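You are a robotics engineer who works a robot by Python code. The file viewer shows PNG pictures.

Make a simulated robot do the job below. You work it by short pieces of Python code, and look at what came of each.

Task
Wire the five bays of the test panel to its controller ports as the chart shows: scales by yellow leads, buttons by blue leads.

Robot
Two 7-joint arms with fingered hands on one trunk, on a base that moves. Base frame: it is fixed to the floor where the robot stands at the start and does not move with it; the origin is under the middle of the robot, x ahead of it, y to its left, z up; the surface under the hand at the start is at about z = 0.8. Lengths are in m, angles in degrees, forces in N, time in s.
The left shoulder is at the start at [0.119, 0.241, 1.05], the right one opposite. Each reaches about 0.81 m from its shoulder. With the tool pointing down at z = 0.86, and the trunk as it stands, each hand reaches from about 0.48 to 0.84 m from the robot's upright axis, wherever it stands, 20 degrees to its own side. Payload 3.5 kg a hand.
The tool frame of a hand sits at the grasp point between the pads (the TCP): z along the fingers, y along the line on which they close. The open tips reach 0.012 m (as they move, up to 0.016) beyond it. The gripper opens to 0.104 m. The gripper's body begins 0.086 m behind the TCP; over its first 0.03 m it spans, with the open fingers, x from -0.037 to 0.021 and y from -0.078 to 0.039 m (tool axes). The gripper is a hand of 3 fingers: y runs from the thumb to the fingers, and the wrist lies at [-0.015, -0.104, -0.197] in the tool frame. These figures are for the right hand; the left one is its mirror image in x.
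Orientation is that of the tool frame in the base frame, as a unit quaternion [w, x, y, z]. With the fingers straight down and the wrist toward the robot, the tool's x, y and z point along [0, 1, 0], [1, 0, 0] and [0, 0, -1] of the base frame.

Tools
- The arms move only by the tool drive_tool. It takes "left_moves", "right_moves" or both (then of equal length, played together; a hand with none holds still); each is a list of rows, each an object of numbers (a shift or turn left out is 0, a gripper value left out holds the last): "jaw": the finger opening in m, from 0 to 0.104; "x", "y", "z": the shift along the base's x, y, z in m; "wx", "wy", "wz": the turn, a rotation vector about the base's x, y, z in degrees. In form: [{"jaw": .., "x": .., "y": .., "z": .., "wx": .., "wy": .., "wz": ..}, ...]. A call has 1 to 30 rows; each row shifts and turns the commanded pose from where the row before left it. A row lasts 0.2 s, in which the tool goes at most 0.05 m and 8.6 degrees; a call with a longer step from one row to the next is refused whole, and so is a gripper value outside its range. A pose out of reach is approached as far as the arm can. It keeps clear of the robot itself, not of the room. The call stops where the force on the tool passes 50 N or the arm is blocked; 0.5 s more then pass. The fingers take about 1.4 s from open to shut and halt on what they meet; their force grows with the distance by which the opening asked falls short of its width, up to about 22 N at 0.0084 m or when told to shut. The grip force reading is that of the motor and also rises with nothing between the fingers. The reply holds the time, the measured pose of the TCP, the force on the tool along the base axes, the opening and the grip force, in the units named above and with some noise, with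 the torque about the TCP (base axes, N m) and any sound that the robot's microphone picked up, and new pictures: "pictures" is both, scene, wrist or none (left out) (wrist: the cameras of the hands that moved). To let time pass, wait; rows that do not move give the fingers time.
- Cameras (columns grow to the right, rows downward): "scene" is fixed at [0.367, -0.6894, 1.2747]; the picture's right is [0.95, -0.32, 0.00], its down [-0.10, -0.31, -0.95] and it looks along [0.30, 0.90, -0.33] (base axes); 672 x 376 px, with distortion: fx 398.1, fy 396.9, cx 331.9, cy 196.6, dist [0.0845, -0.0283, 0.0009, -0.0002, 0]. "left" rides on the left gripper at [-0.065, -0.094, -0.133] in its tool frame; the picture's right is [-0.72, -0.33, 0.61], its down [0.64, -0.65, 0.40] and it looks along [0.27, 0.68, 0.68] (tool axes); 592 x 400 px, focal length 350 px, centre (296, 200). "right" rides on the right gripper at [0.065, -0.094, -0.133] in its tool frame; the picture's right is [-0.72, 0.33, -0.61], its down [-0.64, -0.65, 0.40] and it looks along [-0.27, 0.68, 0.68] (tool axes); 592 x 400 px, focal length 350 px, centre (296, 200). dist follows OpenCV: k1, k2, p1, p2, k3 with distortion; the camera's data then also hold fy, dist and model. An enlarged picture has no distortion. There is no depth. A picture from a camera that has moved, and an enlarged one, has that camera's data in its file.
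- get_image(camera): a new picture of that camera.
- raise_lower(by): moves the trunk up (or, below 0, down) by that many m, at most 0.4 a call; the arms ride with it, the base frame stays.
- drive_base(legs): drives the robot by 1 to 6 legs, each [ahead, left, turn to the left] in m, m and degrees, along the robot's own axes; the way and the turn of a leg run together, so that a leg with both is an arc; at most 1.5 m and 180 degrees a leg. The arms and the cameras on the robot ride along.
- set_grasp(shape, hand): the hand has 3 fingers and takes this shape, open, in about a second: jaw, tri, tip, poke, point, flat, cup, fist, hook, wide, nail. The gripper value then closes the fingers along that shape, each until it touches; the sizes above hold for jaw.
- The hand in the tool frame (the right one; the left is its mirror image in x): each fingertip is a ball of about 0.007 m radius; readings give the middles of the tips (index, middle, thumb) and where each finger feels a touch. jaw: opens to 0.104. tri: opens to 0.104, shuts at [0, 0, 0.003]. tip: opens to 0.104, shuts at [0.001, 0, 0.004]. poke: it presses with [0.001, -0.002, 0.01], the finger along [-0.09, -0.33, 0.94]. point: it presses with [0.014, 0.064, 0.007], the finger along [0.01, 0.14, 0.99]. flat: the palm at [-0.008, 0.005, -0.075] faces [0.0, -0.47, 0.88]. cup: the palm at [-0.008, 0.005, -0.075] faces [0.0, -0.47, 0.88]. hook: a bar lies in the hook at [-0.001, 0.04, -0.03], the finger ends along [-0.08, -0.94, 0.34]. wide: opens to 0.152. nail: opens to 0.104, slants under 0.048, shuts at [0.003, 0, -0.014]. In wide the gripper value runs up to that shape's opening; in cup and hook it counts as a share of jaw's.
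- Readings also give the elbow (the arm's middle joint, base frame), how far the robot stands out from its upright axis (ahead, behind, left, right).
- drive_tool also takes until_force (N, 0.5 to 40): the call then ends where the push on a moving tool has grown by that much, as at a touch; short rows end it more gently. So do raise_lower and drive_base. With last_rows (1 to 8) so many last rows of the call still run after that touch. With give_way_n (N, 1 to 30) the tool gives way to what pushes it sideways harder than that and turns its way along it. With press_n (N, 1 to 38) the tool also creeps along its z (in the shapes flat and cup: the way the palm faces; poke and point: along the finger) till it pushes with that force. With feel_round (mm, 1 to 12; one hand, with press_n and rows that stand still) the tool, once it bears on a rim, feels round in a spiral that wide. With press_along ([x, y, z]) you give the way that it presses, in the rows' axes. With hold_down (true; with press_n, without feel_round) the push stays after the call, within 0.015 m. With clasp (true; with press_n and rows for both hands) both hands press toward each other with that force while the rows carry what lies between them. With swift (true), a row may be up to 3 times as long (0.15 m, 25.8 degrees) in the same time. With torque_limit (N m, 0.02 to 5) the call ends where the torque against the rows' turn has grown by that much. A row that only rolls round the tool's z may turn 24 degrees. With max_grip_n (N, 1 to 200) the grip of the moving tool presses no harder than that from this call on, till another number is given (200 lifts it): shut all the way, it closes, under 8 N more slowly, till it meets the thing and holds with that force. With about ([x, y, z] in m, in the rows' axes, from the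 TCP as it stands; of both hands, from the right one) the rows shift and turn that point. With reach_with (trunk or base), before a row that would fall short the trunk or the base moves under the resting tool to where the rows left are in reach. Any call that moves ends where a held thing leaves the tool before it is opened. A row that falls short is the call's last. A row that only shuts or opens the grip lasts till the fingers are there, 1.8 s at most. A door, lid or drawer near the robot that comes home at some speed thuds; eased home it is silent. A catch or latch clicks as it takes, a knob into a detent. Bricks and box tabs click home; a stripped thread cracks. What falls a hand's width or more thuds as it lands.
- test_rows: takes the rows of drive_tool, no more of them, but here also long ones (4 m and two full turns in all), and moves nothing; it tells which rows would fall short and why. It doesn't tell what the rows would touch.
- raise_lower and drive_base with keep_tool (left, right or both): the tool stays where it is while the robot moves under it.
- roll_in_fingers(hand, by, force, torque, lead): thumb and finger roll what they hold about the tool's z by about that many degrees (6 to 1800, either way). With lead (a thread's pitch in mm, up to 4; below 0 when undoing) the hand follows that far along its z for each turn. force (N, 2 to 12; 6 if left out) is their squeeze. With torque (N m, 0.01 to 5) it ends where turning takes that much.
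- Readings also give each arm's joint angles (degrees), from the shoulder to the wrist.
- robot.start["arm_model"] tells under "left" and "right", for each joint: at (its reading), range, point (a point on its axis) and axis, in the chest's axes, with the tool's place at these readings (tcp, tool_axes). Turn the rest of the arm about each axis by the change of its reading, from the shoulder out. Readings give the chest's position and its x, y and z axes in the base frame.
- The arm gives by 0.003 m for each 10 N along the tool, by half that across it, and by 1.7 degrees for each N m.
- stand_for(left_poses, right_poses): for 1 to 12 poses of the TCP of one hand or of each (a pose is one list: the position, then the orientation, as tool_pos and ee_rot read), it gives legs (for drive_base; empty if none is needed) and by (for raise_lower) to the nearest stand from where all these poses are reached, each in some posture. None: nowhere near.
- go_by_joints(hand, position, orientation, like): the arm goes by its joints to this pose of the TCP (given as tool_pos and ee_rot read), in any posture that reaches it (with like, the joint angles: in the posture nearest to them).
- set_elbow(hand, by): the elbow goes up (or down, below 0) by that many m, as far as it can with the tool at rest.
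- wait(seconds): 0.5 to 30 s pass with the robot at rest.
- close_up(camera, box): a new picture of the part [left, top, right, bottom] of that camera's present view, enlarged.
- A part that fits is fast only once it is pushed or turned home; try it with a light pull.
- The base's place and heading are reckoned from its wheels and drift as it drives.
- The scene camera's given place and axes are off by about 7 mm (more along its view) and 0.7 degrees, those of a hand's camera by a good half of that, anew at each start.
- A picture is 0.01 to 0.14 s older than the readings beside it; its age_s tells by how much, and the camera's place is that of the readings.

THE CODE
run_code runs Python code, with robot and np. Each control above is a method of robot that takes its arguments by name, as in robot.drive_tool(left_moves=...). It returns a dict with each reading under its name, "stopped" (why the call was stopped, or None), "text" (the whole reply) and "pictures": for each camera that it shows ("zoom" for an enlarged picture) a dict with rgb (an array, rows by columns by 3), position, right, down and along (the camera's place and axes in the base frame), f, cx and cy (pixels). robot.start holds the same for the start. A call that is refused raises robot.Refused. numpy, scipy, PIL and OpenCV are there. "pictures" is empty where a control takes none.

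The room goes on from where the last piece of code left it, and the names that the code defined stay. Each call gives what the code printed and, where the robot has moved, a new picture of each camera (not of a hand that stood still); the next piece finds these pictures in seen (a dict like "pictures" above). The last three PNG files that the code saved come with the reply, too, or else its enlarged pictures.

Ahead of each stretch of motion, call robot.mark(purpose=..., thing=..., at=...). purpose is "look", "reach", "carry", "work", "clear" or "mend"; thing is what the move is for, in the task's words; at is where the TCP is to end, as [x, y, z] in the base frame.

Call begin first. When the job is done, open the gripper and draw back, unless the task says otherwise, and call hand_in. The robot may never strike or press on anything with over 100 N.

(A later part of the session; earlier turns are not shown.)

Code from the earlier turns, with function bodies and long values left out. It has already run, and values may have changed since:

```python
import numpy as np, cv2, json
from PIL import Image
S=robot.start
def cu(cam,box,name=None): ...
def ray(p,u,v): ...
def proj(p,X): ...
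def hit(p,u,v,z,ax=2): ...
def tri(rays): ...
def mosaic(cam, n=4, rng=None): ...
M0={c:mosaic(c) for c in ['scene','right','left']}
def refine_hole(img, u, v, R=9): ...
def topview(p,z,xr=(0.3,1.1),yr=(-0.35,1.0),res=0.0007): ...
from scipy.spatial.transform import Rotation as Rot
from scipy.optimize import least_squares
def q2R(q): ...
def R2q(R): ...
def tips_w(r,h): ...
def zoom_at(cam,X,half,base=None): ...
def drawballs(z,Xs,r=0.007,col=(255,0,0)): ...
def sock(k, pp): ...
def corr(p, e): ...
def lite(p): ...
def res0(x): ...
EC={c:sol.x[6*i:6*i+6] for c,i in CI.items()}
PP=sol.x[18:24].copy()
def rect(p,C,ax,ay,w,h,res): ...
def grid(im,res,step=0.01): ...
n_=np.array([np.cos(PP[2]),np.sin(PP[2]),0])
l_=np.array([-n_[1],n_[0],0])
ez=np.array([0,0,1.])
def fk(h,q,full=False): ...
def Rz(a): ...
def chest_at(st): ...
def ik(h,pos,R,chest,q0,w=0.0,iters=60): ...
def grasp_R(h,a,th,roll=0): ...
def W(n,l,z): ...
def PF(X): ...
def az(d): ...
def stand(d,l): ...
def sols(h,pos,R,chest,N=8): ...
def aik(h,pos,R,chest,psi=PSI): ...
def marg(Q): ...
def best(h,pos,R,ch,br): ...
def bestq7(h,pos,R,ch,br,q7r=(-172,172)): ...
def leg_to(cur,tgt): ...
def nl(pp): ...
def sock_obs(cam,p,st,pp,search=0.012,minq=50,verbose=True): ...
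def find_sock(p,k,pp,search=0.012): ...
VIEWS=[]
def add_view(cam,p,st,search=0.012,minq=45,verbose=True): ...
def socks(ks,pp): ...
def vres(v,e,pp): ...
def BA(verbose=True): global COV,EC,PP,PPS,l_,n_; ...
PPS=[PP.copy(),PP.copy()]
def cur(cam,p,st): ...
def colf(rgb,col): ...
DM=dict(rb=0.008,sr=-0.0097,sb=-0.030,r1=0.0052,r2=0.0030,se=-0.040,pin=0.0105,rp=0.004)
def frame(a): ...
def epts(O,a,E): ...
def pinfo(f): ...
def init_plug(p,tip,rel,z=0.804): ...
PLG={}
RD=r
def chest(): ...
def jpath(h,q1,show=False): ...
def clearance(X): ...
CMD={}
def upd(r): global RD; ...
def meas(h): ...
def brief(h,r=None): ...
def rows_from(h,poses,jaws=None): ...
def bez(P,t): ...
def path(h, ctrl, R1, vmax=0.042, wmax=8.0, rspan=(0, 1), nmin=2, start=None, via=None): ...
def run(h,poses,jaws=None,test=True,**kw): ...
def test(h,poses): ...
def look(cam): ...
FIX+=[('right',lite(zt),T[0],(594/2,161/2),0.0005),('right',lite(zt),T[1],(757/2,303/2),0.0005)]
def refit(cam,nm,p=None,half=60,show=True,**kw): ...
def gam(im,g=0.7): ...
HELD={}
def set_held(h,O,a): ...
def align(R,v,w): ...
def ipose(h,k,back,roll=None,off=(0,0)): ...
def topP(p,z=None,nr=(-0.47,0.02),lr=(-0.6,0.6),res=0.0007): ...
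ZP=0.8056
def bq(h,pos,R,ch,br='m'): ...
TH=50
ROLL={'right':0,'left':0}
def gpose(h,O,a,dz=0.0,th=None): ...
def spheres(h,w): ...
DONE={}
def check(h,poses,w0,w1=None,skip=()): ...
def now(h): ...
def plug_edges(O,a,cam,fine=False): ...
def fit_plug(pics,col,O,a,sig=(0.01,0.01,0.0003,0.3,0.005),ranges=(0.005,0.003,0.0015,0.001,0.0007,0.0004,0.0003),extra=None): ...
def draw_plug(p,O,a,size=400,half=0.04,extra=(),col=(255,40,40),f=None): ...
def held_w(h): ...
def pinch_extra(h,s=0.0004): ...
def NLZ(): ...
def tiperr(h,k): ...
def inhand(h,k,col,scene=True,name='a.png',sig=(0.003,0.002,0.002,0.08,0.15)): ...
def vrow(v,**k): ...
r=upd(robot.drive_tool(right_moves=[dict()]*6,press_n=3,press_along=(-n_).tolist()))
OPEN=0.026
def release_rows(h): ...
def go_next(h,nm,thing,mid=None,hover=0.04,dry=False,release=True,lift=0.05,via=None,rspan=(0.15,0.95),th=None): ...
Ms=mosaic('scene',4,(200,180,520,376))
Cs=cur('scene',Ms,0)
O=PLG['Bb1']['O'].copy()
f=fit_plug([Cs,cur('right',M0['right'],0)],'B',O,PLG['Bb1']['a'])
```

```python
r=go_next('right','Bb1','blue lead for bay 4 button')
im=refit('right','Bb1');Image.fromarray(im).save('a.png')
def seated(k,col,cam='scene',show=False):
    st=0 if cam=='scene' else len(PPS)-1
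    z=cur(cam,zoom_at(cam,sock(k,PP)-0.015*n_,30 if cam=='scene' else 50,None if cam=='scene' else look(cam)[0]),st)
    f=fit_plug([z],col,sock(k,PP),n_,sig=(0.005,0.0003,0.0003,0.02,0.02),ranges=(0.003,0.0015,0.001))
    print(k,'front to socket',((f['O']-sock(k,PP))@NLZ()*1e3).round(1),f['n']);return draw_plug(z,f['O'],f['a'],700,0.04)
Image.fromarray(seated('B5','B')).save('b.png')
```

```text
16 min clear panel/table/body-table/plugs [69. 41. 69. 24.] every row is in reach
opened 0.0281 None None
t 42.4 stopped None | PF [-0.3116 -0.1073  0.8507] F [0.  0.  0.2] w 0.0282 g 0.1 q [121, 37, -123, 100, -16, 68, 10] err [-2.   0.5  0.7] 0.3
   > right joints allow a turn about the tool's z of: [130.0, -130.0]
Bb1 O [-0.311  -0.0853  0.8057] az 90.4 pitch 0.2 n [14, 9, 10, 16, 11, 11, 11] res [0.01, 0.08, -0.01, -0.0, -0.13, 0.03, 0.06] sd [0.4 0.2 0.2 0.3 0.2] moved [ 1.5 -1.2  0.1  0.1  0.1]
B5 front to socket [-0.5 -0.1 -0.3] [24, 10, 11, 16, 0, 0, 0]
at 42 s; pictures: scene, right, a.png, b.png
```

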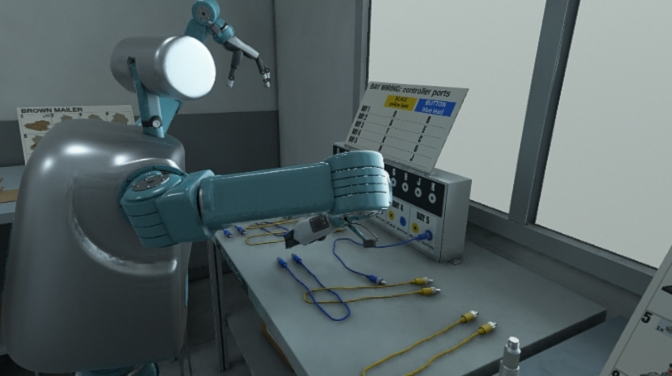

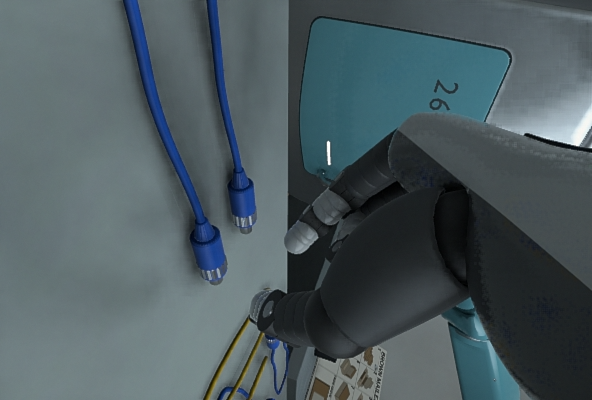

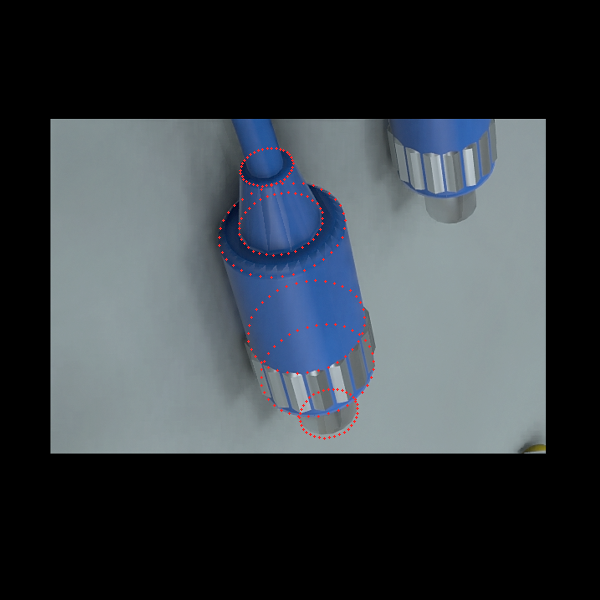

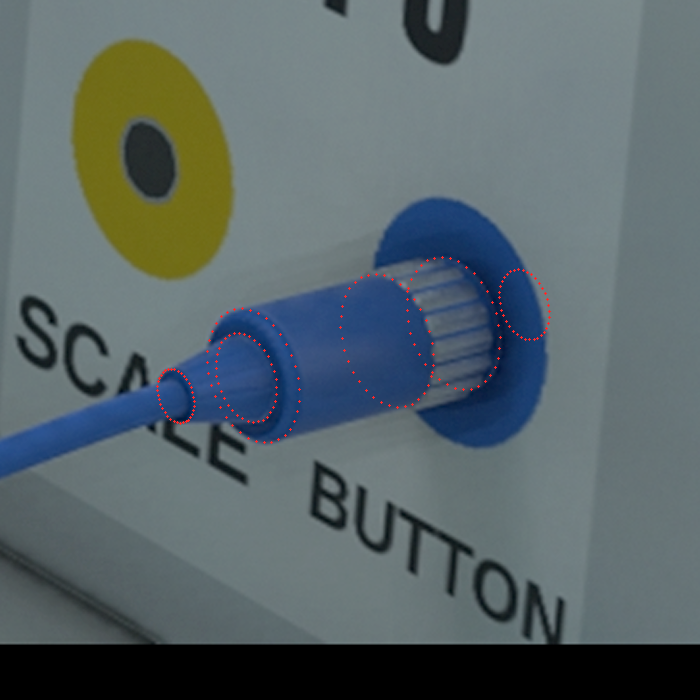

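```python
def pick(h,nm,grip=9,zg=0.0):
    f=PLG[nm];p,R=gpose(h,f['O'],f['a'],zg)
    ps=path(h,[p+[0,0,0.02],p],R,vmax=0.018,rspan=(0,0.6));r=run(h,ps,[OPEN if abs(RD[h+'_grip_width']-OPEN)>0.005 else None]+[None]*(len(ps)-1))
    pm,_=meas(h);d=p-pm;rows=[]
    if abs(d[2])>0.0007 and r[h+'_force'][2]<2.5 or np.linalg.norm(d[:2])>0.0025: rows.append(vrow(d*[0.7,0.7,1]))
    r=upd(robot.drive_tool(**{h+'_moves':rows+[dict(jaw=0.0),dict(),dict()]},max_grip_n=grip));CMD.pop(h,None);brief(h);print(r[h+'_fingertips'])
    T=tips_w(RD,h);M=(T[0]+T[2])/2;u,v=frame(f['a']);O=f['O']+u*((M-f['O'])@u)
    set_held(h,O,f['a']);p0,_=look(h);z=cur(h,zoom_at(h,O-0.026*f['a'],55,p0),len(PPS)-1)
    g=fit_plug([z],nm[0],O,f['a'],sig=(0.002,0.001,0.0015,0.05,0.05),ranges=(0.003,0.0015,0.001,0.0007,0.0004),extra=pinch_extra(h));set_held(h,g['O'],g['a'])
    d=M-g['O'];print(pinfo(g),'\n pinch s %.1f over %.1f'%(d@g['a']*1e3,d@frame(g['a'])[1]*1e3))
    Image.fromarray(draw_plug(z,g['O'],g['a'],600,0.032,f=g)).save('a.png')
pick('right','Bb1')
```

```text
t 43.7 stopped None | PF [-0.3086 -0.1081  0.8108] F [-0.4 -0.8  0.9] w 0.0282 g 0.1 q [116, 36, -123, 98, -19, 65, 7] err [ 2.2 -1.8  0.8] 0.1
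   > right_touch: [-, -, [0.003, -0.0243, 0.0122]]
   > right joints allow a turn about the tool's z of: [130.0, -140.0]
t 45.1 stopped None | PF [-0.3131 -0.1067  0.8107] F [-1.4 -0.8  3.4] w 0.0074 g 6.2 q [116, 36, -123, 98, -19, 65, 7] 
   > right_touch: [[0.002, 0.0142, 0.011], -, [0.0, -0.0077, 0.0035]]
   > right joints allow a turn about the tool's z of: [130.0, -130.0]
[[0.0001, 0.0128, 0.0053], [-0.0094, -0.0038, -0.047], [0.0003, -0.0148, 0.0029]]
O [-0.312  -0.0865  0.8048] az 88.9 pitch 0.4 n [13, 8, 0, 14, 10, 11, 9] res [0.02, 0.1, None, 0.07, -0.04, 0.06, -0.09] sd [0.5 0.3 0.1 0.6 0.3] 
 pinch s -17.2 over 3.2
at 45 s; pictures: scene, right, a.png
```

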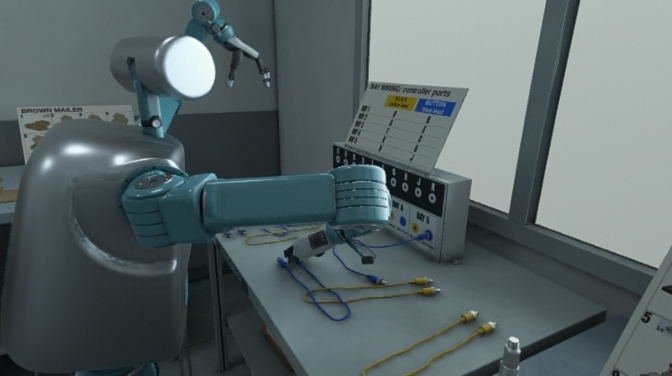

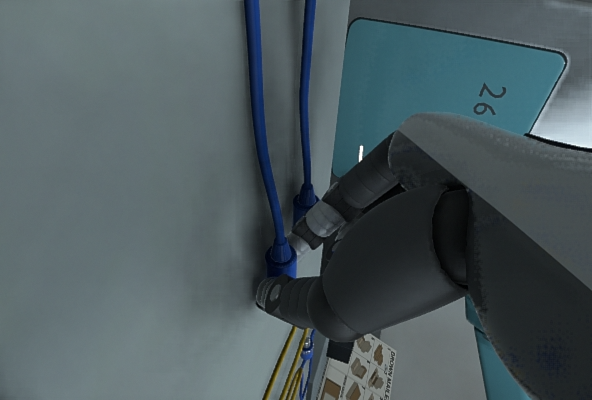

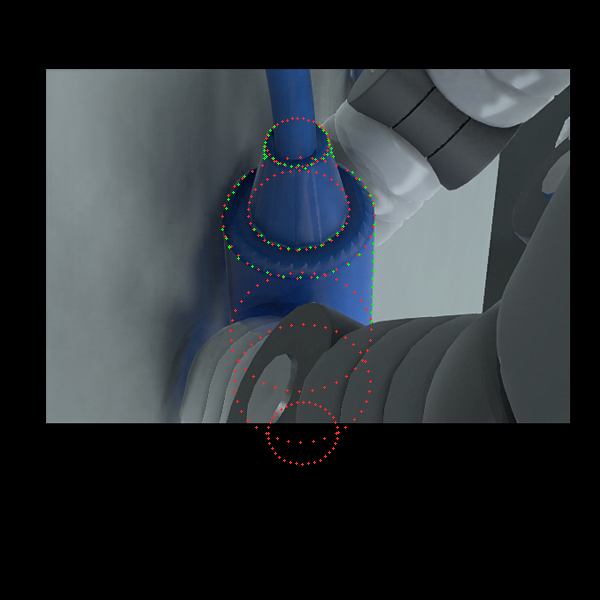

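```python
def carry(h,k,thing,mid=None,lift=0.06,back=0.022,rspan=(0.1,0.9),via=None,dry=False,app=0.06,vmax=0.038,roll=None):
    p1,R1=ipose(h,k,back,roll);p0,_=now(h)
    ps=path(h,[p0+[0,0,lift]]+(list(mid) if mid is not None else [])+[p1-app*n_+[0,0,0.01],p1],R1,vmax=vmax,rspan=rspan,via=via)
    t=test(h,ps).split('\n')[0];print(len(ps),check(h,ps[1:],0.015),t)
    if dry or 'every row' not in t: return None
    robot.mark(purpose='carry',thing=thing,at=ipose(h,k,0,roll)[0].tolist())
    r=run(h,ps);print(r[h+'_fingertips']);return r
r=carry('right','B4','blue lead plug to bay 4 button socket',lift=0.08)
if r and not r['stopped']:
    add_view('right',mosaic('right',2),1,search=0.005);f=inhand('right','B4','B')
```

```text
16 min clear panel/table/body-table/plugs [32. 35. 62. 60.] every row is in reach
t 48.8 stopped None | PF [-0.0398 -0.1287  0.8628] F [ 0.8 -1.1 -0.3] w 0.0113 g 4.1 q [129, 27, -135, 93, 0, -4, 52] err [ 2.4  0.5 -1.7] 0.4
   > right_touch: [[0.0007, 0.0069, 0.0041], -, [0.0006, -0.0069, 0.0035]]
   > right joints allow a turn about the tool's z of: [240.0, -250.0]
[[0.0006, 0.0121, 0.004], [-0.009, -0.0027, -0.0545], [0.0001, -0.0129, 0.0032]]
right A(-0.6,1.0|54) B(-0.5,1.0|64) H(0.1,1.1|65) S1(-0.5,1.2|56) B1(-0.3,1.1|63) S2(0.0,1.1|65) B2(0.2,1.1|66) S3(0.2,1.0|49)
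n [19, 10, 0, 15, 11, 11, 9] res [0.02, 0.05, None, 0.01, -0.09, 0.03, 0.01] sd [0.4 0.3 0.1 0.5 0.3] 
  tip-socket (array([-8.8,  2. ,  0.6]), array([2.4, 2.6])) pinch s -17.9 over 2.4
at 49 s; pictures: scene, right, a.png
```

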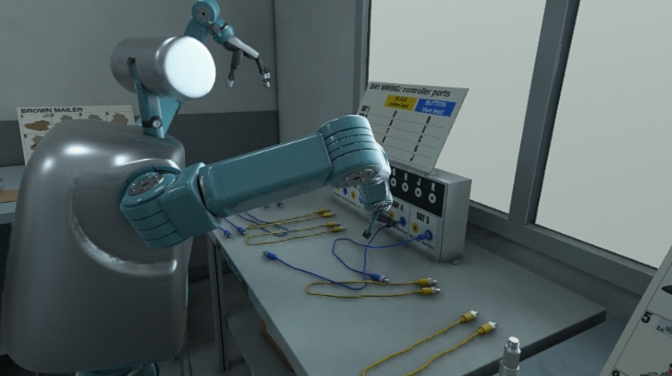

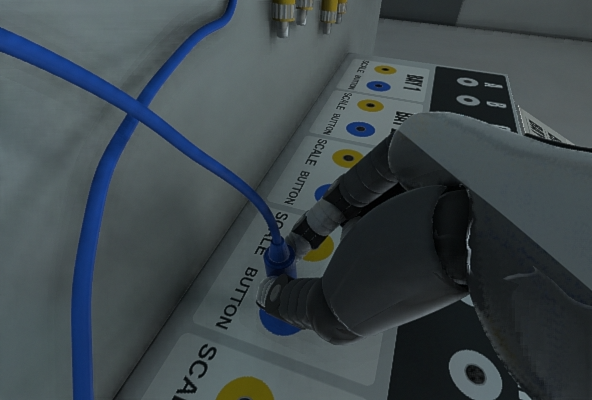

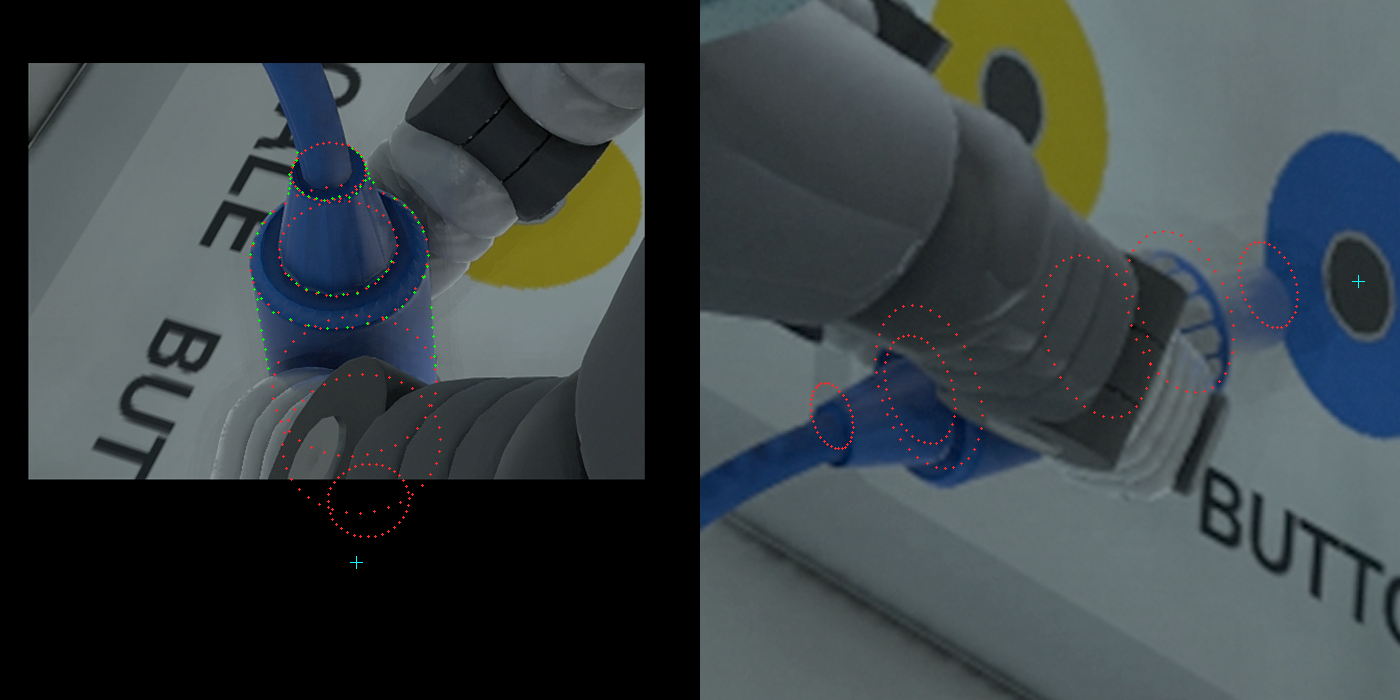

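```python
def camR(p): 
    U,_,Vt=np.linalg.svd(np.stack([p['right'],p['down'],p['along']],1));return U@Vt
MOUNT={}
for h in('right','left'):
    R=np.array([[0,1,0],[1,0,0],[0,0,-1.]]);R=q2R(S[h+'_ee_rot']);p=S['pictures'][h];MOUNT[h]=(R.T@(p['position']-S[h+'_tool_pos']),R.T@camR(p));print(h,MOUNT[h][0]);print(MOUNT[h][1].T)
p0,_=look('right');pm,R=meas('right');print(R.T@(p0['position']-pm),lite(p0));print(lite(seen['right']));print(lite(VIEWS[-1]['p']))
print(np.degrees(Rot.from_matrix(camR(p0)@MOUNT['right'][1].T@R.T).as_rotvec()))
```

```text
right [ 0.0651 -0.0928 -0.1309]
[[-0.719   0.3284 -0.6125]
 [-0.6417 -0.6522  0.4035]
 [-0.267   0.6832  0.6797]]
left [-0.0645 -0.0947 -0.1322]
[[-0.7182 -0.3255  0.615 ]
 [ 0.6413 -0.6526  0.4036]
 [ 0.2699  0.6843  0.6774]]
[ 0.0665 -0.0954 -0.1317] {'position': array([0.7252, 0.0938, 0.8983]), 'right': array([-0.0676,  0.3204,  0.9449]), 'down': array([ 0.8435, -0.4874,  0.2257]), 'along': array([ 0.5328,  0.8123, -0.2373]), 'f': 350.2, 'cx': 296.0, 'cy': 200.0, 'age_s': 0.047}
{'position': array([0.7252, 0.0938, 0.8983]), 'right': array([-0.0676,  0.3204,  0.9449]), 'down': array([ 0.8435, -0.4874,  0.2257]), 'along': array([ 0.5328,  0.8123, -0.2373]), 'f': 350.2, 'cx': 296.0, 'cy': 200.0, 'age_s': 0.047}
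{'position': array([0.7252, 0.0939, 0.8983]), 'right': array([-0.0672,  0.3206,  0.9449]), 'down': array([ 0.8436, -0.4875,  0.2254]), 'along': array([ 0.5328,  0.8122, -0.2376]), 'f': 700.4, 'cx': 592.0, 'cy': 400.0}
[ 0.3006 -0.027  -0.004 ]
at 49 s; pictures: none, as the robot has not moved
```

```python
pm0,Rm0=meas('right');r=upd(robot.wait(seconds=0.5));brief('right');pm,R=meas('right');print((pm-pm0)@NLZ()*1e3)
p0,_=look('right');print(R.T@(p0['position']-pm),lite(p0));print(np.degrees(Rot.from_matrix(camR(p0)@MOUNT['right'][1].T@R.T).as_rotvec()))
```

```text
t 49.8 stopped None | PF [-0.04   -0.1287  0.863 ] F [-0.5  0.4 -0.7] w 0.0113 g 3.8 q [130, 27, -135, 93, 0, -4, 52] err [ 2.2  0.5 -1.5] 0.4
   > right_touch: [[0.0014, 0.0067, 0.0041], -, [0.0005, -0.0068, 0.0034]]
[-0.1967  0.0364  0.2   ]
[ 0.0663 -0.0951 -0.1318] {'position': array([0.7252, 0.0937, 0.8983]), 'right': array([-0.0674,  0.3204,  0.9449]), 'down': array([ 0.8435, -0.4875,  0.2255]), 'along': array([ 0.5328,  0.8122, -0.2374]), 'f': 350.2, 'cx': 296.0, 'cy': 200.0, 'age_s': 0.026}
[ 0.094  -0.0369 -0.1053]
at 50 s; pictures: scene
```

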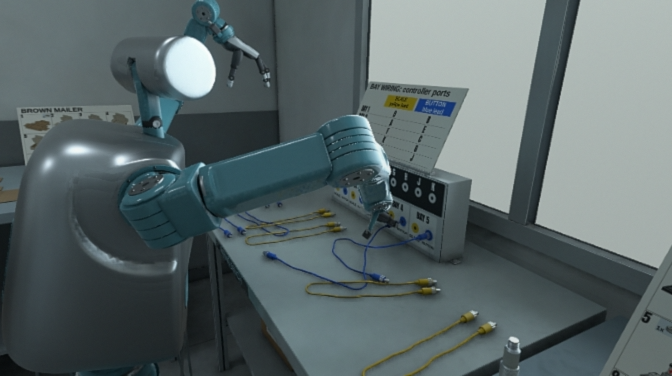

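```python
Mr=MOUNT['right'][1];Ml=MOUNT['left'][1]
Mlm=np.diag([-1,1,1])@Ml@np.diag([-1,1,1]);U,_,Vt=np.linalg.svd(Mr+Mlm);Mr=U@Vt
MNT={'right':(np.array([0.065,-0.094,-0.133]),Mr),'left':(np.array([-0.065,-0.094,-0.133]),np.diag([-1,1,1])@Mr@np.diag([-1,1,1]))}
def tp_of(h,p):
    R=camR(p)@MNT[h][1].T;return np.array(p['position'])-R@MNT[h][0],R
def tips_of(h,p,tips):
    a,R=tp_of(h,p);return np.array(tips)@R.T+a
TR=tips_of('right',S['pictures']['right'],S['right_fingertips']);TL=tips_of('left',S['pictures']['left'],S['left_fingertips'])
Th=tips_of('right',FIX[8][1],[[0.0056,0.0233,0.0042],[-0.0111,0.0228,0.004],[-0.0004,-0.0254,0.0029]])
for i,X in enumerate([TR[2],TR[1],TL[2],TL[0],TR[0],TR[1],TL[0],TL[1],Th[0],Th[1]]):
    print(((X-FIX[i][2])*1e3).round(1),end=' ');FIX[i]=(FIX[i][0],FIX[i][1],X,FIX[i][3],FIX[i][4] if FIX[i][0]!='scene' else 0.001)
SGP=np.array([0.0006]*3+[0.001]*3)
for v in VIEWS: v.pop('Wh',None)
BA()
def view_off(v,X=None):
    # pose error of one view: returns corrected e and the shift (true - reported) at X
    e0=EC[v['cam']];pp=PPS[v['st']];D=np.repeat(np.linalg.norm(socks(v['k'],pp)-v['p']['position'],axis=1),2)
    s=np.sqrt((0.00012/D)**2+(0.25/v['p']['f'])**2)
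    sol=least_squares(lambda d:np.r_[vres(v,e0+d,pp)/s,d/np.array([0.001]*3+[0.002]*3)],np.zeros(6),x_scale=0.001,loss='soft_l1')
    q0,q1=corr(v['p'],e0),corr(v['p'],e0+sol.x)
    if X is None: X=tp_of(v['cam'],v['p'])[0]
    return camR(q1)@camR(q0).T@(X-q0['position'])+q1['position']-X
for v in VIEWS[1:]: print(v['cam'],v['st'],len(v['k']),(view_off(v)@NLZ()*1e3).round(1))
```

```text
[ 1.1  0.3 -2.2] [ 1.1  0.4 -2.4] [-0.6  0.7 -0.7] [-0.6  0.8 -0.6] [ 1.1  0.4 -2.3] [ 1.1  0.4 -2.4] [-0.6  0.8 -0.6] [-0.6  0.8 -0.6] [ 1.5 -1.4 -1.3] [ 1.5 -1.4 -1.3] E mm/mrad
 [[  0.9  -0.8   0.3   6.4  -3.4 -11.6]
 [ -0.7   0.3   3.3  -3.3   0.7  -8.6]
 [ -0.5  -2.3  -3.8   6.4  -5.3  -9. ]] 
sd [1.2 0.7 1.1 0.6 1.2 0.8 0.3 0.3 0.5 1.  0.6 0.7 0.5 0.5 0.7 1.3 1.1 1. ]
PP [0.861  0.3506 0.1834 0.858  0.1    0.052 ] 10.51 sd [0.4 0.4 1. ] [0.4  0.1  0.05]
fix [-0.2  0.   0.4  0.9 -1.6 -0.6  0.4  0.8 -0.5  0.2 -0.4 -0.5 -0.2  0.8 -0.5  0.5  0.5  0.5  0.5  1.1] views [0.2 0.5 0.3 0.3 0.6 0.6 0.3 0.4 0.3 0.6]
right 0 12 [-0.6 -0.3  1.1]
left 0 18 [-0.   0.5  0.5]
right 1 19 [-0.2 -0.5  0.2]
left 1 11 [ 0.5 -1.5 -0.2]
right 1 3 [-0.3  0.6 -0.2]
right 1 12 [-0.2  0.1 -0.6]
right 1 3 [ 0.4 -0.1 -0.3]
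right 1 13 [-0.2  0.8  0.3]
right 1 8 [ 0.   0.3 -1.1]
at 50 s; pictures: none, as the robot has not moved
```

```python
_TP={}
def pic(h):
    if h not in _TP or _TP[h][0] is not RD: _TP[h]=(RD,look(h)[0])
    return _TP[h][1]
def meas(h): return tp_of(h,pic(h))
def now(h): return meas(h)
def tips_w(r,h):
    p,R=meas(h);return np.array(r[h+'_fingertips'])@R.T+p
def brief(h,r=None):
    r=r or RD;p,R=meas(h)
    print('t',r['clock'],'stopped',r['stopped'],'| PF',PF(p).round(4),'F',np.round([np.dot(r[h+'_force'],x) for x in(n_,l_,ez)],1),'w',r[h+'_grip_width'],'g',r[h+'_gripper_force'],'q',np.round(r[h+'_joint angles']).astype(int).tolist(),'rd-pic',((np.array(r[h+'_tool_pos'])-p)@NLZ()*1e3).round(1),end=' ')
    if h in CMD: print('err',((p-CMD[h][0])@NLZ()*1e3).round(1),np.degrees(Rot.from_matrix(R@CMD[h][1].T).magnitude()).round(1),end='')
    print()
    for ln in r['text'].split('\n'):
        if ln.startswith(('stopped','right joints','left joints')): continue
        if ':' not in ln or not ln.startswith(('clock','left_','right_','trunk','robot x','stands','chest')) or 'touch' in ln: print('   >',ln)
ZP=0.8050;ZG=0.8086
DLT={'right':np.zeros(3),'left':np.zeros(3)}
def sockfix(h,store=True):
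    n0=len(VIEWS);m=add_view(h,mosaic(h,2),len(PPS)-1,search=0.005,minq=42,verbose=False)
    if m: DLT[h]=view_off(VIEWS[-1],held_w(h)[0])
    else: DLT[h]=np.zeros(3)
    print('sockets',VIEWS[-1]['k'] if m else None,'true-reported',(DLT[h]@NLZ()*1e3).round(1))
    if m and not store: VIEWS.pop()
def tiperr(h,k):
    O,a=held_w(h);return ((O+DLT[h]+DM['pin']*a-sock(k,PP))@NLZ()*1e3).round(1),np.degrees([a@l_,a[2]]).round(1)
def ipose(h,k,back,roll=None,off=(0,0),use=False):
    Oh,ah=HELD[h];R=grasp_R(h,n_,TH,ROLL[h] if roll is None else roll);R=align(R,R@ah,n_)
    return sock(k,PP)-(DLT[h] if use else 0)-back*n_+off[0]*l_+off[1]*ez-R@Oh,R
def inhand(h,k,col,scene=True,name='a.png',sig=(0.003,0.002,0.002,0.08,0.15)):
    p0=pic(h);O,a=held_w(h);z=cur(h,zoom_at(h,O-0.026*a,55,p0),len(PPS)-1)
    T=tips_w(RD,h);M=(T[0]+T[2])/2;u,v=frame(a);best_=None
    for ds in(0,-0.003,0.003):
        f=fit_plug([z],col,O+u*((M-O)@u)+ds*a,a,sig=sig,extra=pinch_extra(h,0.0006))
        if f is not None and(best_ is None or sum(f['n'])>sum(best_['n'])): best_=f
        if best_ is not None and sum(best_['n'])>=66: break
    f=best_;set_held(h,f['O'],f['a']);d=M-f['O'];up=frame(f['a'])[1]
    print('n',f['n'],'res',f['res'],'\n  tip-socket',tiperr(h,k),'pinch s %.1f over %.1f side %.1f'%(d@f['a']*1e3,d@up*1e3,d@frame(f['a'])[0]*1e3))
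    ims=[draw_plug(z,f['O'],f['a'],600,0.032,[sock(k,PP)-DLT[h]],f=f)]
    if scene: ims.append(draw_plug(cur('scene',zoom_at('scene',O-0.015*a,28),0),f['O']+DLT[h],f['a'],600,0.032,[sock(k,PP)]))
    Image.fromarray(np.hstack(ims)).save(name);return f
def aim(h,k,gap=0.003):
    Oh,ah=HELD[h];p0,Ra=meas(h);R1=align(Ra,Ra@ah,n_)
    p1=sock(k,PP)-DLT[h]-(DM['pin']+gap)*n_-R1@Oh
    ps=path(h,[p1-0.003*n_,p1],R1,vmax=0.006,wmax=2,nmin=2);return run(h,ps)
HELD['right']=(HELD['right'][0]+np.array([-0.0013,0.0011,-0.0012]),HELD['right'][1])
sockfix('right',False);f=inhand('right','B4','B',name='b.png')
aim('right','B4');sockfix('right');f=inhand('right','B4','B')
```

```text
sockets ['A', 'B', 'H', 'S1', 'B1', 'S2', 'B2', 'S3'] true-reported [ 0.   0.4 -1.2]
n [19, 10, 0, 16, 9, 10, 9] res [0.04, 0.07, None, 0.02, -0.07, 0.04, 0.0] 
  tip-socket (array([-8.7,  1.7, -0.4]), array([2.2, 2.7])) pinch s -17.8 over 1.1 side 0.6
t 51.0 stopped None | PF [-0.0326 -0.1307  0.8627] F [-0.3 -0.8  0.3] w 0.0113 g 4.0 q [132, 23, -139, 90, 5, -2, 55] rd-pic [-1.2  2.4  2.3] err [ 1.1 -0.1 -0.3] 0.3
   > right_touch: [[0.0006, 0.0066, 0.0039], -, [0.0004, -0.0072, 0.0035]]
sockets ['A', 'B', 'C', 'H', 'S1', 'B1', 'S2', 'B2', 'S3'] true-reported [-0.2  0.2  0.4]
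n [19, 10, 0, 15, 10, 9, 9] res [0.04, 0.07, None, 0.03, -0.0, 0.03, 0.01] 
  tip-socket (array([-2. , -0.2,  1.5]), array([-0. ,  0.3])) pinch s -17.9 over 1.1 side 0.7
at 51 s; pictures: scene, right, b.png, a.png
```

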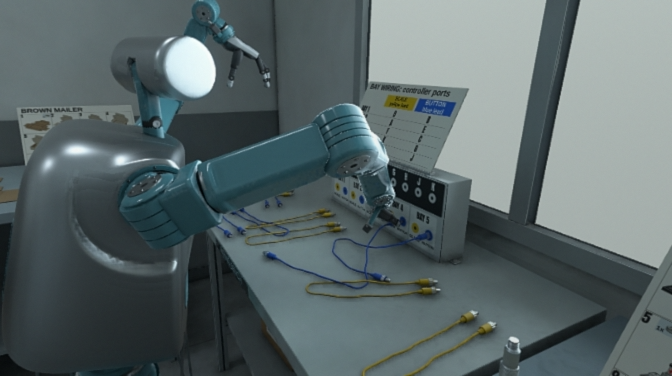

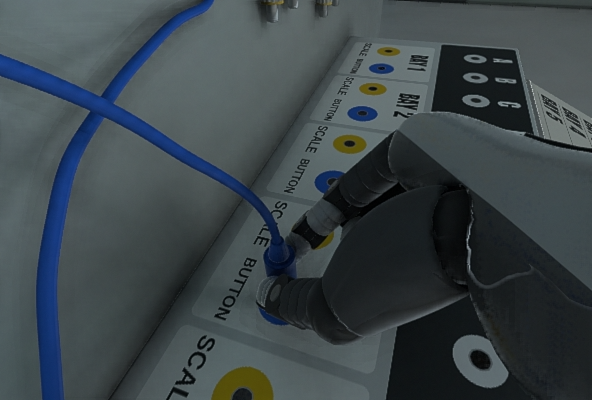

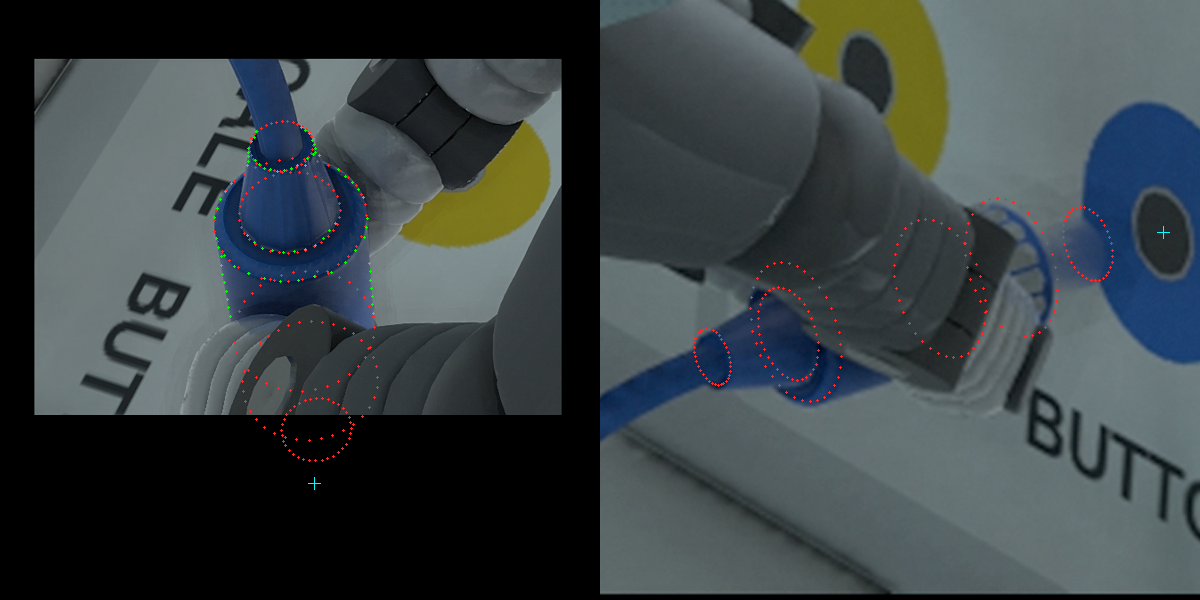

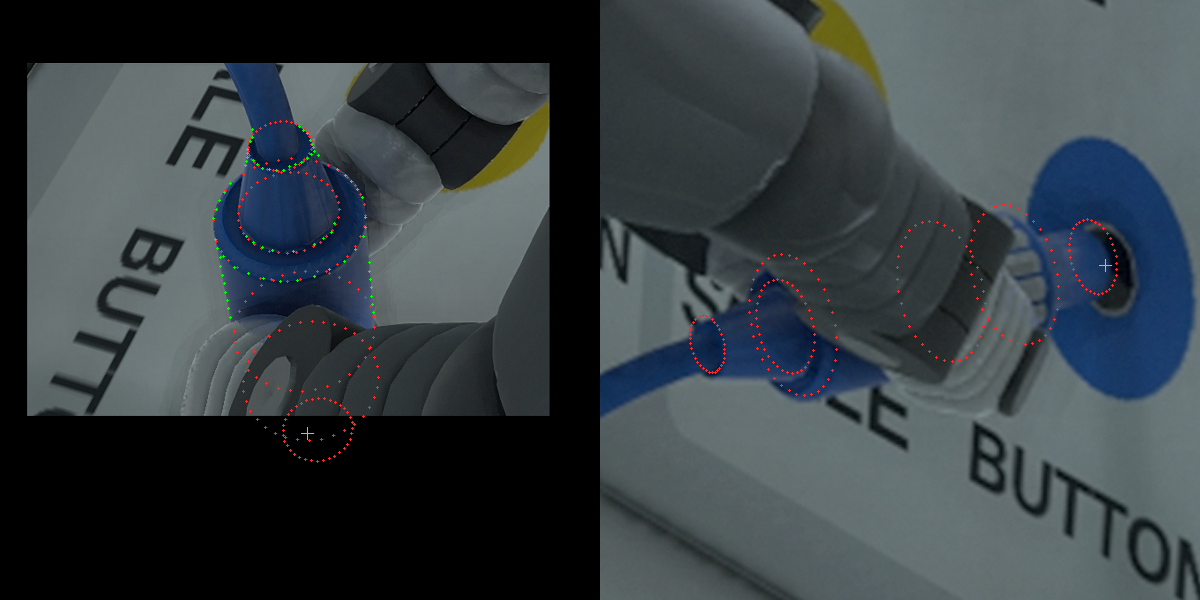

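```python
def enter(h,k,depth=0.0045,gain=0.7):
    e,_=tiperr(h,k);e=e/1e3;robot.mark(purpose='work',thing='plug into socket '+k,at=ipose(h,k,0)[0].tolist())
    c=-gain*(e[1]*l_+e[2]*ez);gap=-e[0];first=max(0.0003,gap-0.0012);rest=gap+depth-first;m=max(2,int(np.ceil(rest/0.002)))
    rows=[vrow(c+first*n_)]+[vrow(rest/m*n_) for i in range(m)]
    r=upd(robot.drive_tool(**{h+'_moves':rows},until_force=4.0));CMD.pop(h,None);brief(h);print(tiperr(h,k));return r
def press(h,k,n=10,F=12):
    r=upd(robot.drive_tool(**{h+'_moves':[dict(jaw=0.0)]+[dict()]*(n-1)},max_grip_n=20,press_n=F,press_along=n_.tolist()));brief(h);print(r[h+'_fingertips']);return r
def pull(h,k):
    p0=meas(h)[0];r=upd(robot.drive_tool(**{h+'_moves':[dict()]*4},press_n=3,press_along=(-n_).tolist()));brief(h);print('pull moved',((meas(h)[0]-p0)@NLZ()*1e3).round(1),r[h+'_fingertips']);return r
r=enter('right','B4');sockfix('right',False);f=inhand('right','B4','B',name='b.png')
if tiperr('right','B4')[0][0]>2.0:
    r=press('right','B4');sockfix('right',False);f=inhand('right','B4','B')
```

```text
t 52.6 stopped None | PF [-0.0268 -0.1291  0.8623] F [-2.  -1.6 -1. ] w 0.0119 g 7.6 q [131, 22, -138, 88, 5, -1, 55] rd-pic [-1.8  0.2  2.2] 
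   > right_touch: [[0.0005, 0.0071, 0.0039], -, [0.0014, -0.0066, 0.0027]]
(array([3.8, 1.4, 1. ]), array([-0.1,  0.2]))
sockets ['A', 'B', 'C', 'H', 'S1', 'B1', 'S2', 'B2', 'S3', 'B3'] true-reported [-0.4 -0.   0. ]
n [19, 10, 0, 16, 10, 9, 9] res [0.05, 0.07, None, 0.01, -0.08, 0.04, 0.01] 
  tip-socket (array([2.6, 0.2, 0.2]), array([-1.8,  0. ])) pinch s -17.4 over 1.3 side 0.7
t 55.0 stopped None | PF [-0.0222 -0.1289  0.8615] F [-10.9  -1.4   0.5] w 0.0094 g 20.0 q [131, 22, -138, 86, 5, 1, 55] rd-pic [-1.4  0.4  1.9] 
   > right_touch: [[0.002, 0.0077, 0.0046], -, [0.0037, -0.0077, 0.0031]]
[[0.0018, 0.0108, 0.004], [-0.0081, -0.0019, -0.0592], [0.003, -0.0121, 0.0018]]
sockets ['A', 'B', 'C', 'D', 'H', 'S1', 'B1', 'S2', 'B2', 'S3', 'B3'] true-reported [0.5 0.4 0.9]
n [15, 10, 0, 16, 11, 11, 11] res [0.07, 0.07, None, 0.05, 0.04, 0.04, -0.0] 
  tip-socket (array([ 5.7, -0.5,  0.5]), array([-4.9,  2.3])) pinch s -16.4 over 1.2 side 1.0
at 55 s; pictures: scene, right, b.png, a.png
```

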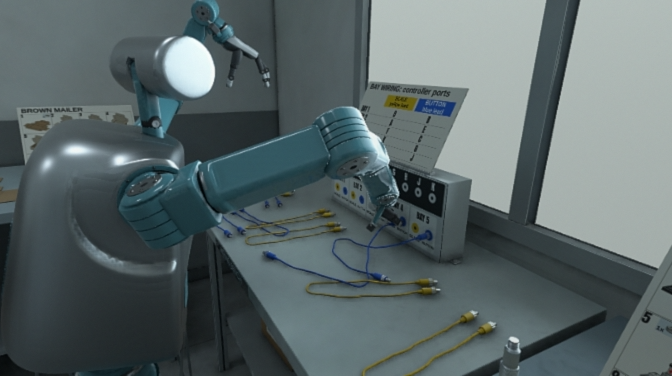

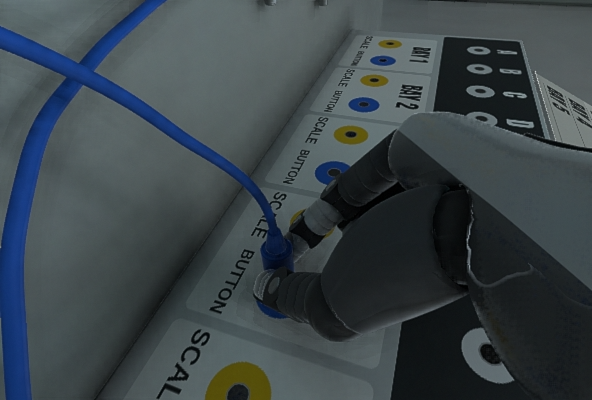

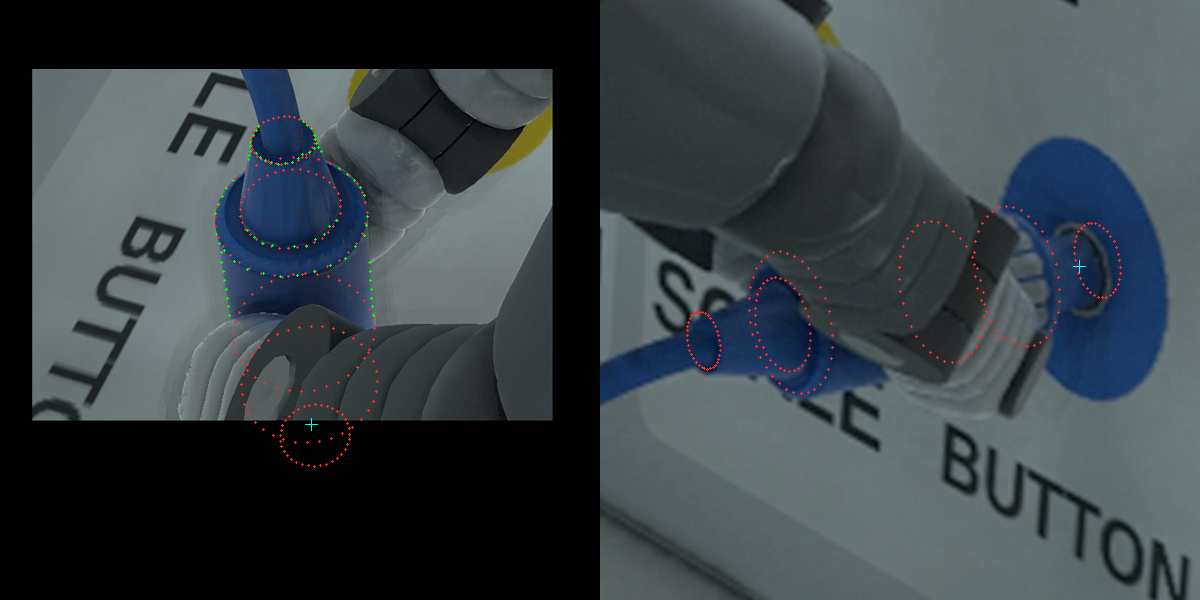

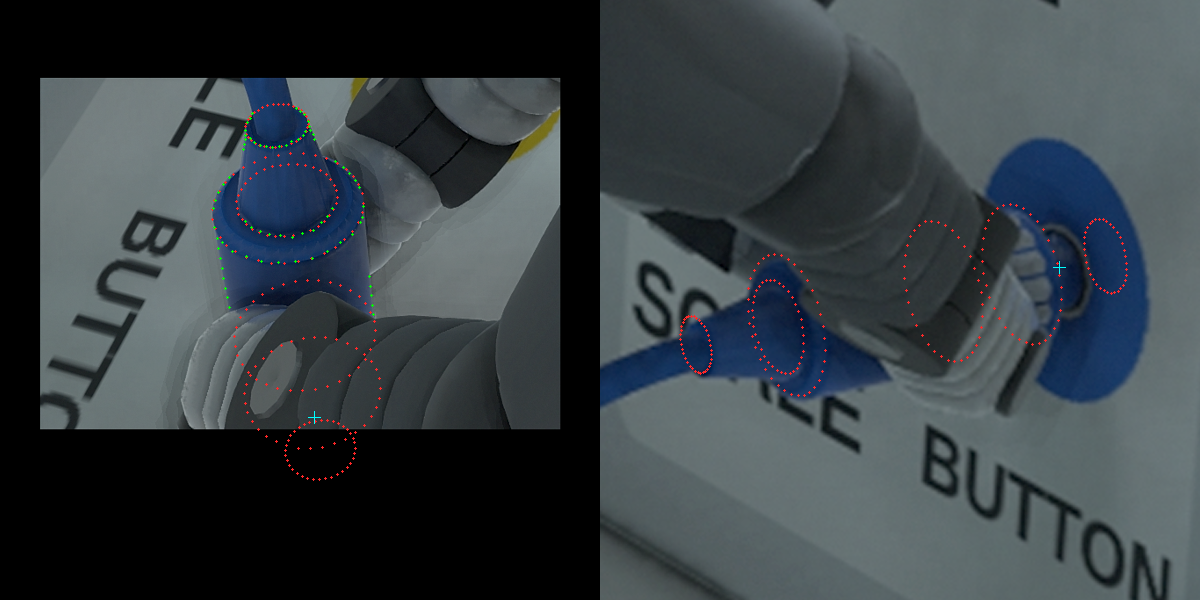

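```python
def press2(h,k,F=13,n=7,gain=0.8):
    e,an=tiperr(h,k);c=gain*0.022*np.radians(an[0])*l_+gain*0.022*np.radians(an[1])*ez
    r=upd(robot.drive_tool(**{h+'_moves':[vrow(c/2),vrow(c/2)]+[dict()]*(n-2)},max_grip_n=20,press_n=F,press_along=n_.tolist()));brief(h);print(r[h+'_fingertips']);return r
r=press2('right','B4');sockfix('right',False);f=inhand('right','B4','B')
```

```text
t 56.6 stopped None | PF [-0.0187 -0.129   0.863 ] F [-13.1  -1.1   0.2] w 0.0093 g 20.1 q [131, 22, -138, 85, 5, 2, 55] rd-pic [-2.8  0.2  2.1] 
   > right_touch: [[0.002, 0.008, 0.004], -, [0.0022, -0.0068, 0.0032]]
[[0.0018, 0.0108, 0.004], [-0.0081, -0.0019, -0.0592], [0.0018, -0.0117, 0.0019]]
sockets ['A', 'B', 'C', 'D', 'S1', 'B1', 'S2', 'B2', 'S3', 'B3'] true-reported [-1.8 -0.1 -0.5]
n [14, 10, 0, 16, 10, 10, 11] res [0.06, 0.08, None, 0.05, -0.03, 0.05, -0.0] 
  tip-socket (array([ 6.9, -0.5,  0.5]), array([-3.9,  1.7])) pinch s -16.0 over 1.4 side 0.8
at 57 s; pictures: scene, a.png
```

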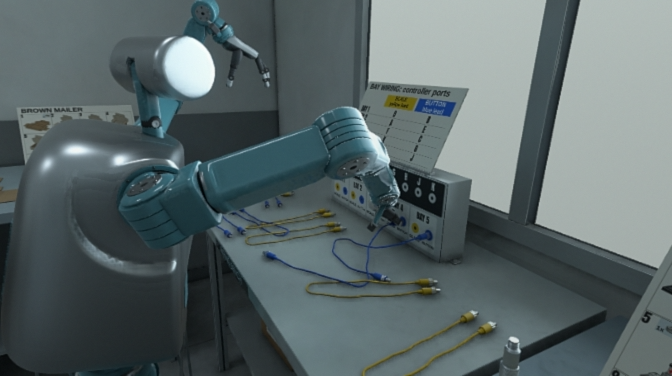

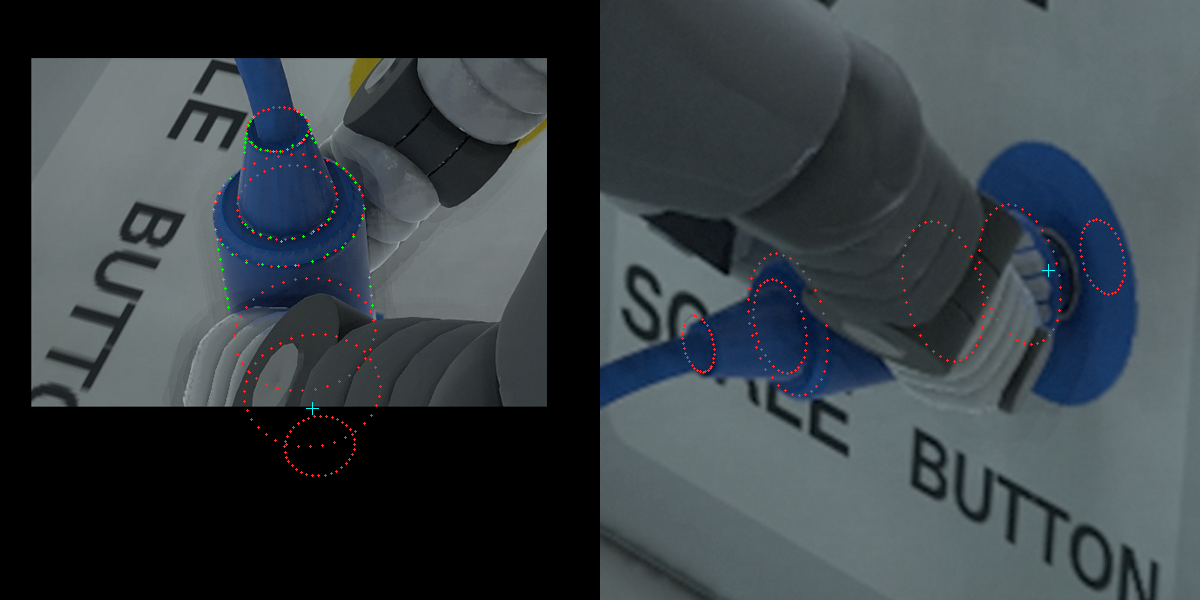

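```python
r=press2('right','B4',F=16,gain=1.2);sockfix('right',False);f=inhand('right','B4','B')
```

```text
t 58.2 stopped None | PF [-0.0174 -0.1324  0.8619] F [-15.6   1.   -1.1] w 0.009 g 19.6 q [130, 21, -138, 84, 5, 3, 55] rd-pic [-0.4  3.   3.3] 
   > right_touch: [[0.0021, 0.0077, 0.0045], -, [0.0019, -0.0068, 0.003]]
   > heard: snap
[[0.0012, 0.0123, 0.0033], [-0.0081, -0.0019, -0.0592], [0.0018, -0.0117, 0.0019]]
sockets ['A', 'B', 'C', 'D', 'S1', 'B1', 'S2', 'B2', 'S3', 'B3', 'S5'] true-reported [0.9 1.9 1.1]
n [11, 10, 0, 16, 10, 10, 10] res [0.02, 0.09, None, 0.02, 0.02, 0.03, -0.0] 
  tip-socket (array([11.3, -0.2,  0.4]), array([-1. ,  0.6])) pinch s -16.4 over 2.0 side 0.5
at 58 s; pictures: scene, right, a.png
```

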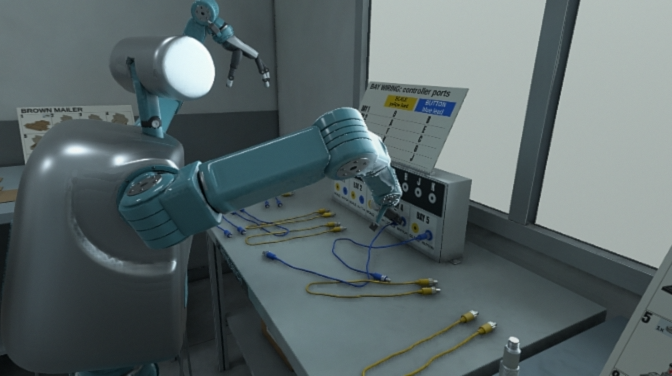

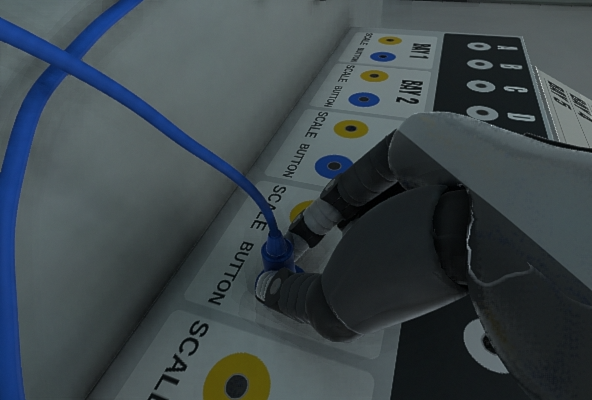

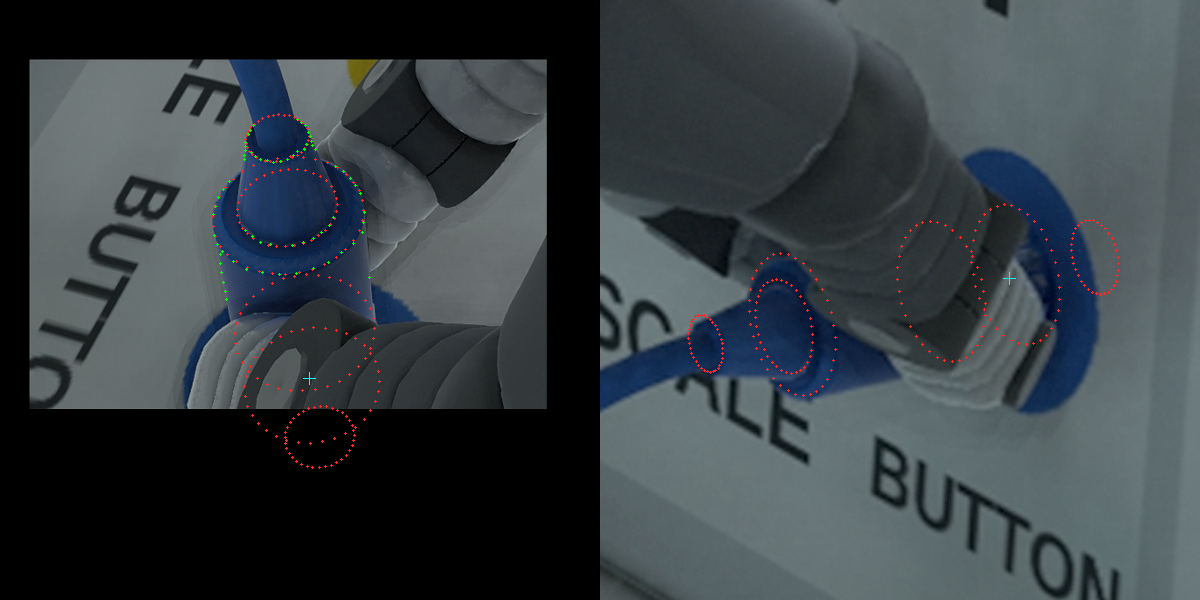

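```python
r=pull('right','B4');DONE['B4']='Bb1'
def survey(name='b.png',lr=(-0.6,0.25)):
    global Cs
    Cs=cur('scene',mosaic('scene',4,(180,170,520,376)),0);Image.fromarray(topP(Cs,lr=lr,res=0.0006)).save(name)
    Image.fromarray(gam(Cs['rgb'][650:,750:2150],0.8)).save('c.png')
survey()
```

```text
t 59.4 stopped None | PF [-0.0204 -0.1338  0.8634] F [ 6.2  1.8 -1.6] w 0.0073 g 20.0 q [131, 22, -138, 86, 5, 1, 54] rd-pic [-1.2  0.2  1.2] 
   > right_touch: [[0.002, 0.0078, 0.0039], -, [-0.0009, -0.0056, 0.0026]]
pull moved [-3.  -1.3  1.5] [[0.0035, 0.012, 0.0061], [-0.0081, -0.0019, -0.0592], [-0.0017, -0.0109, 0.0017]]
at 59 s; pictures: scene, right, b.png, c.png
```

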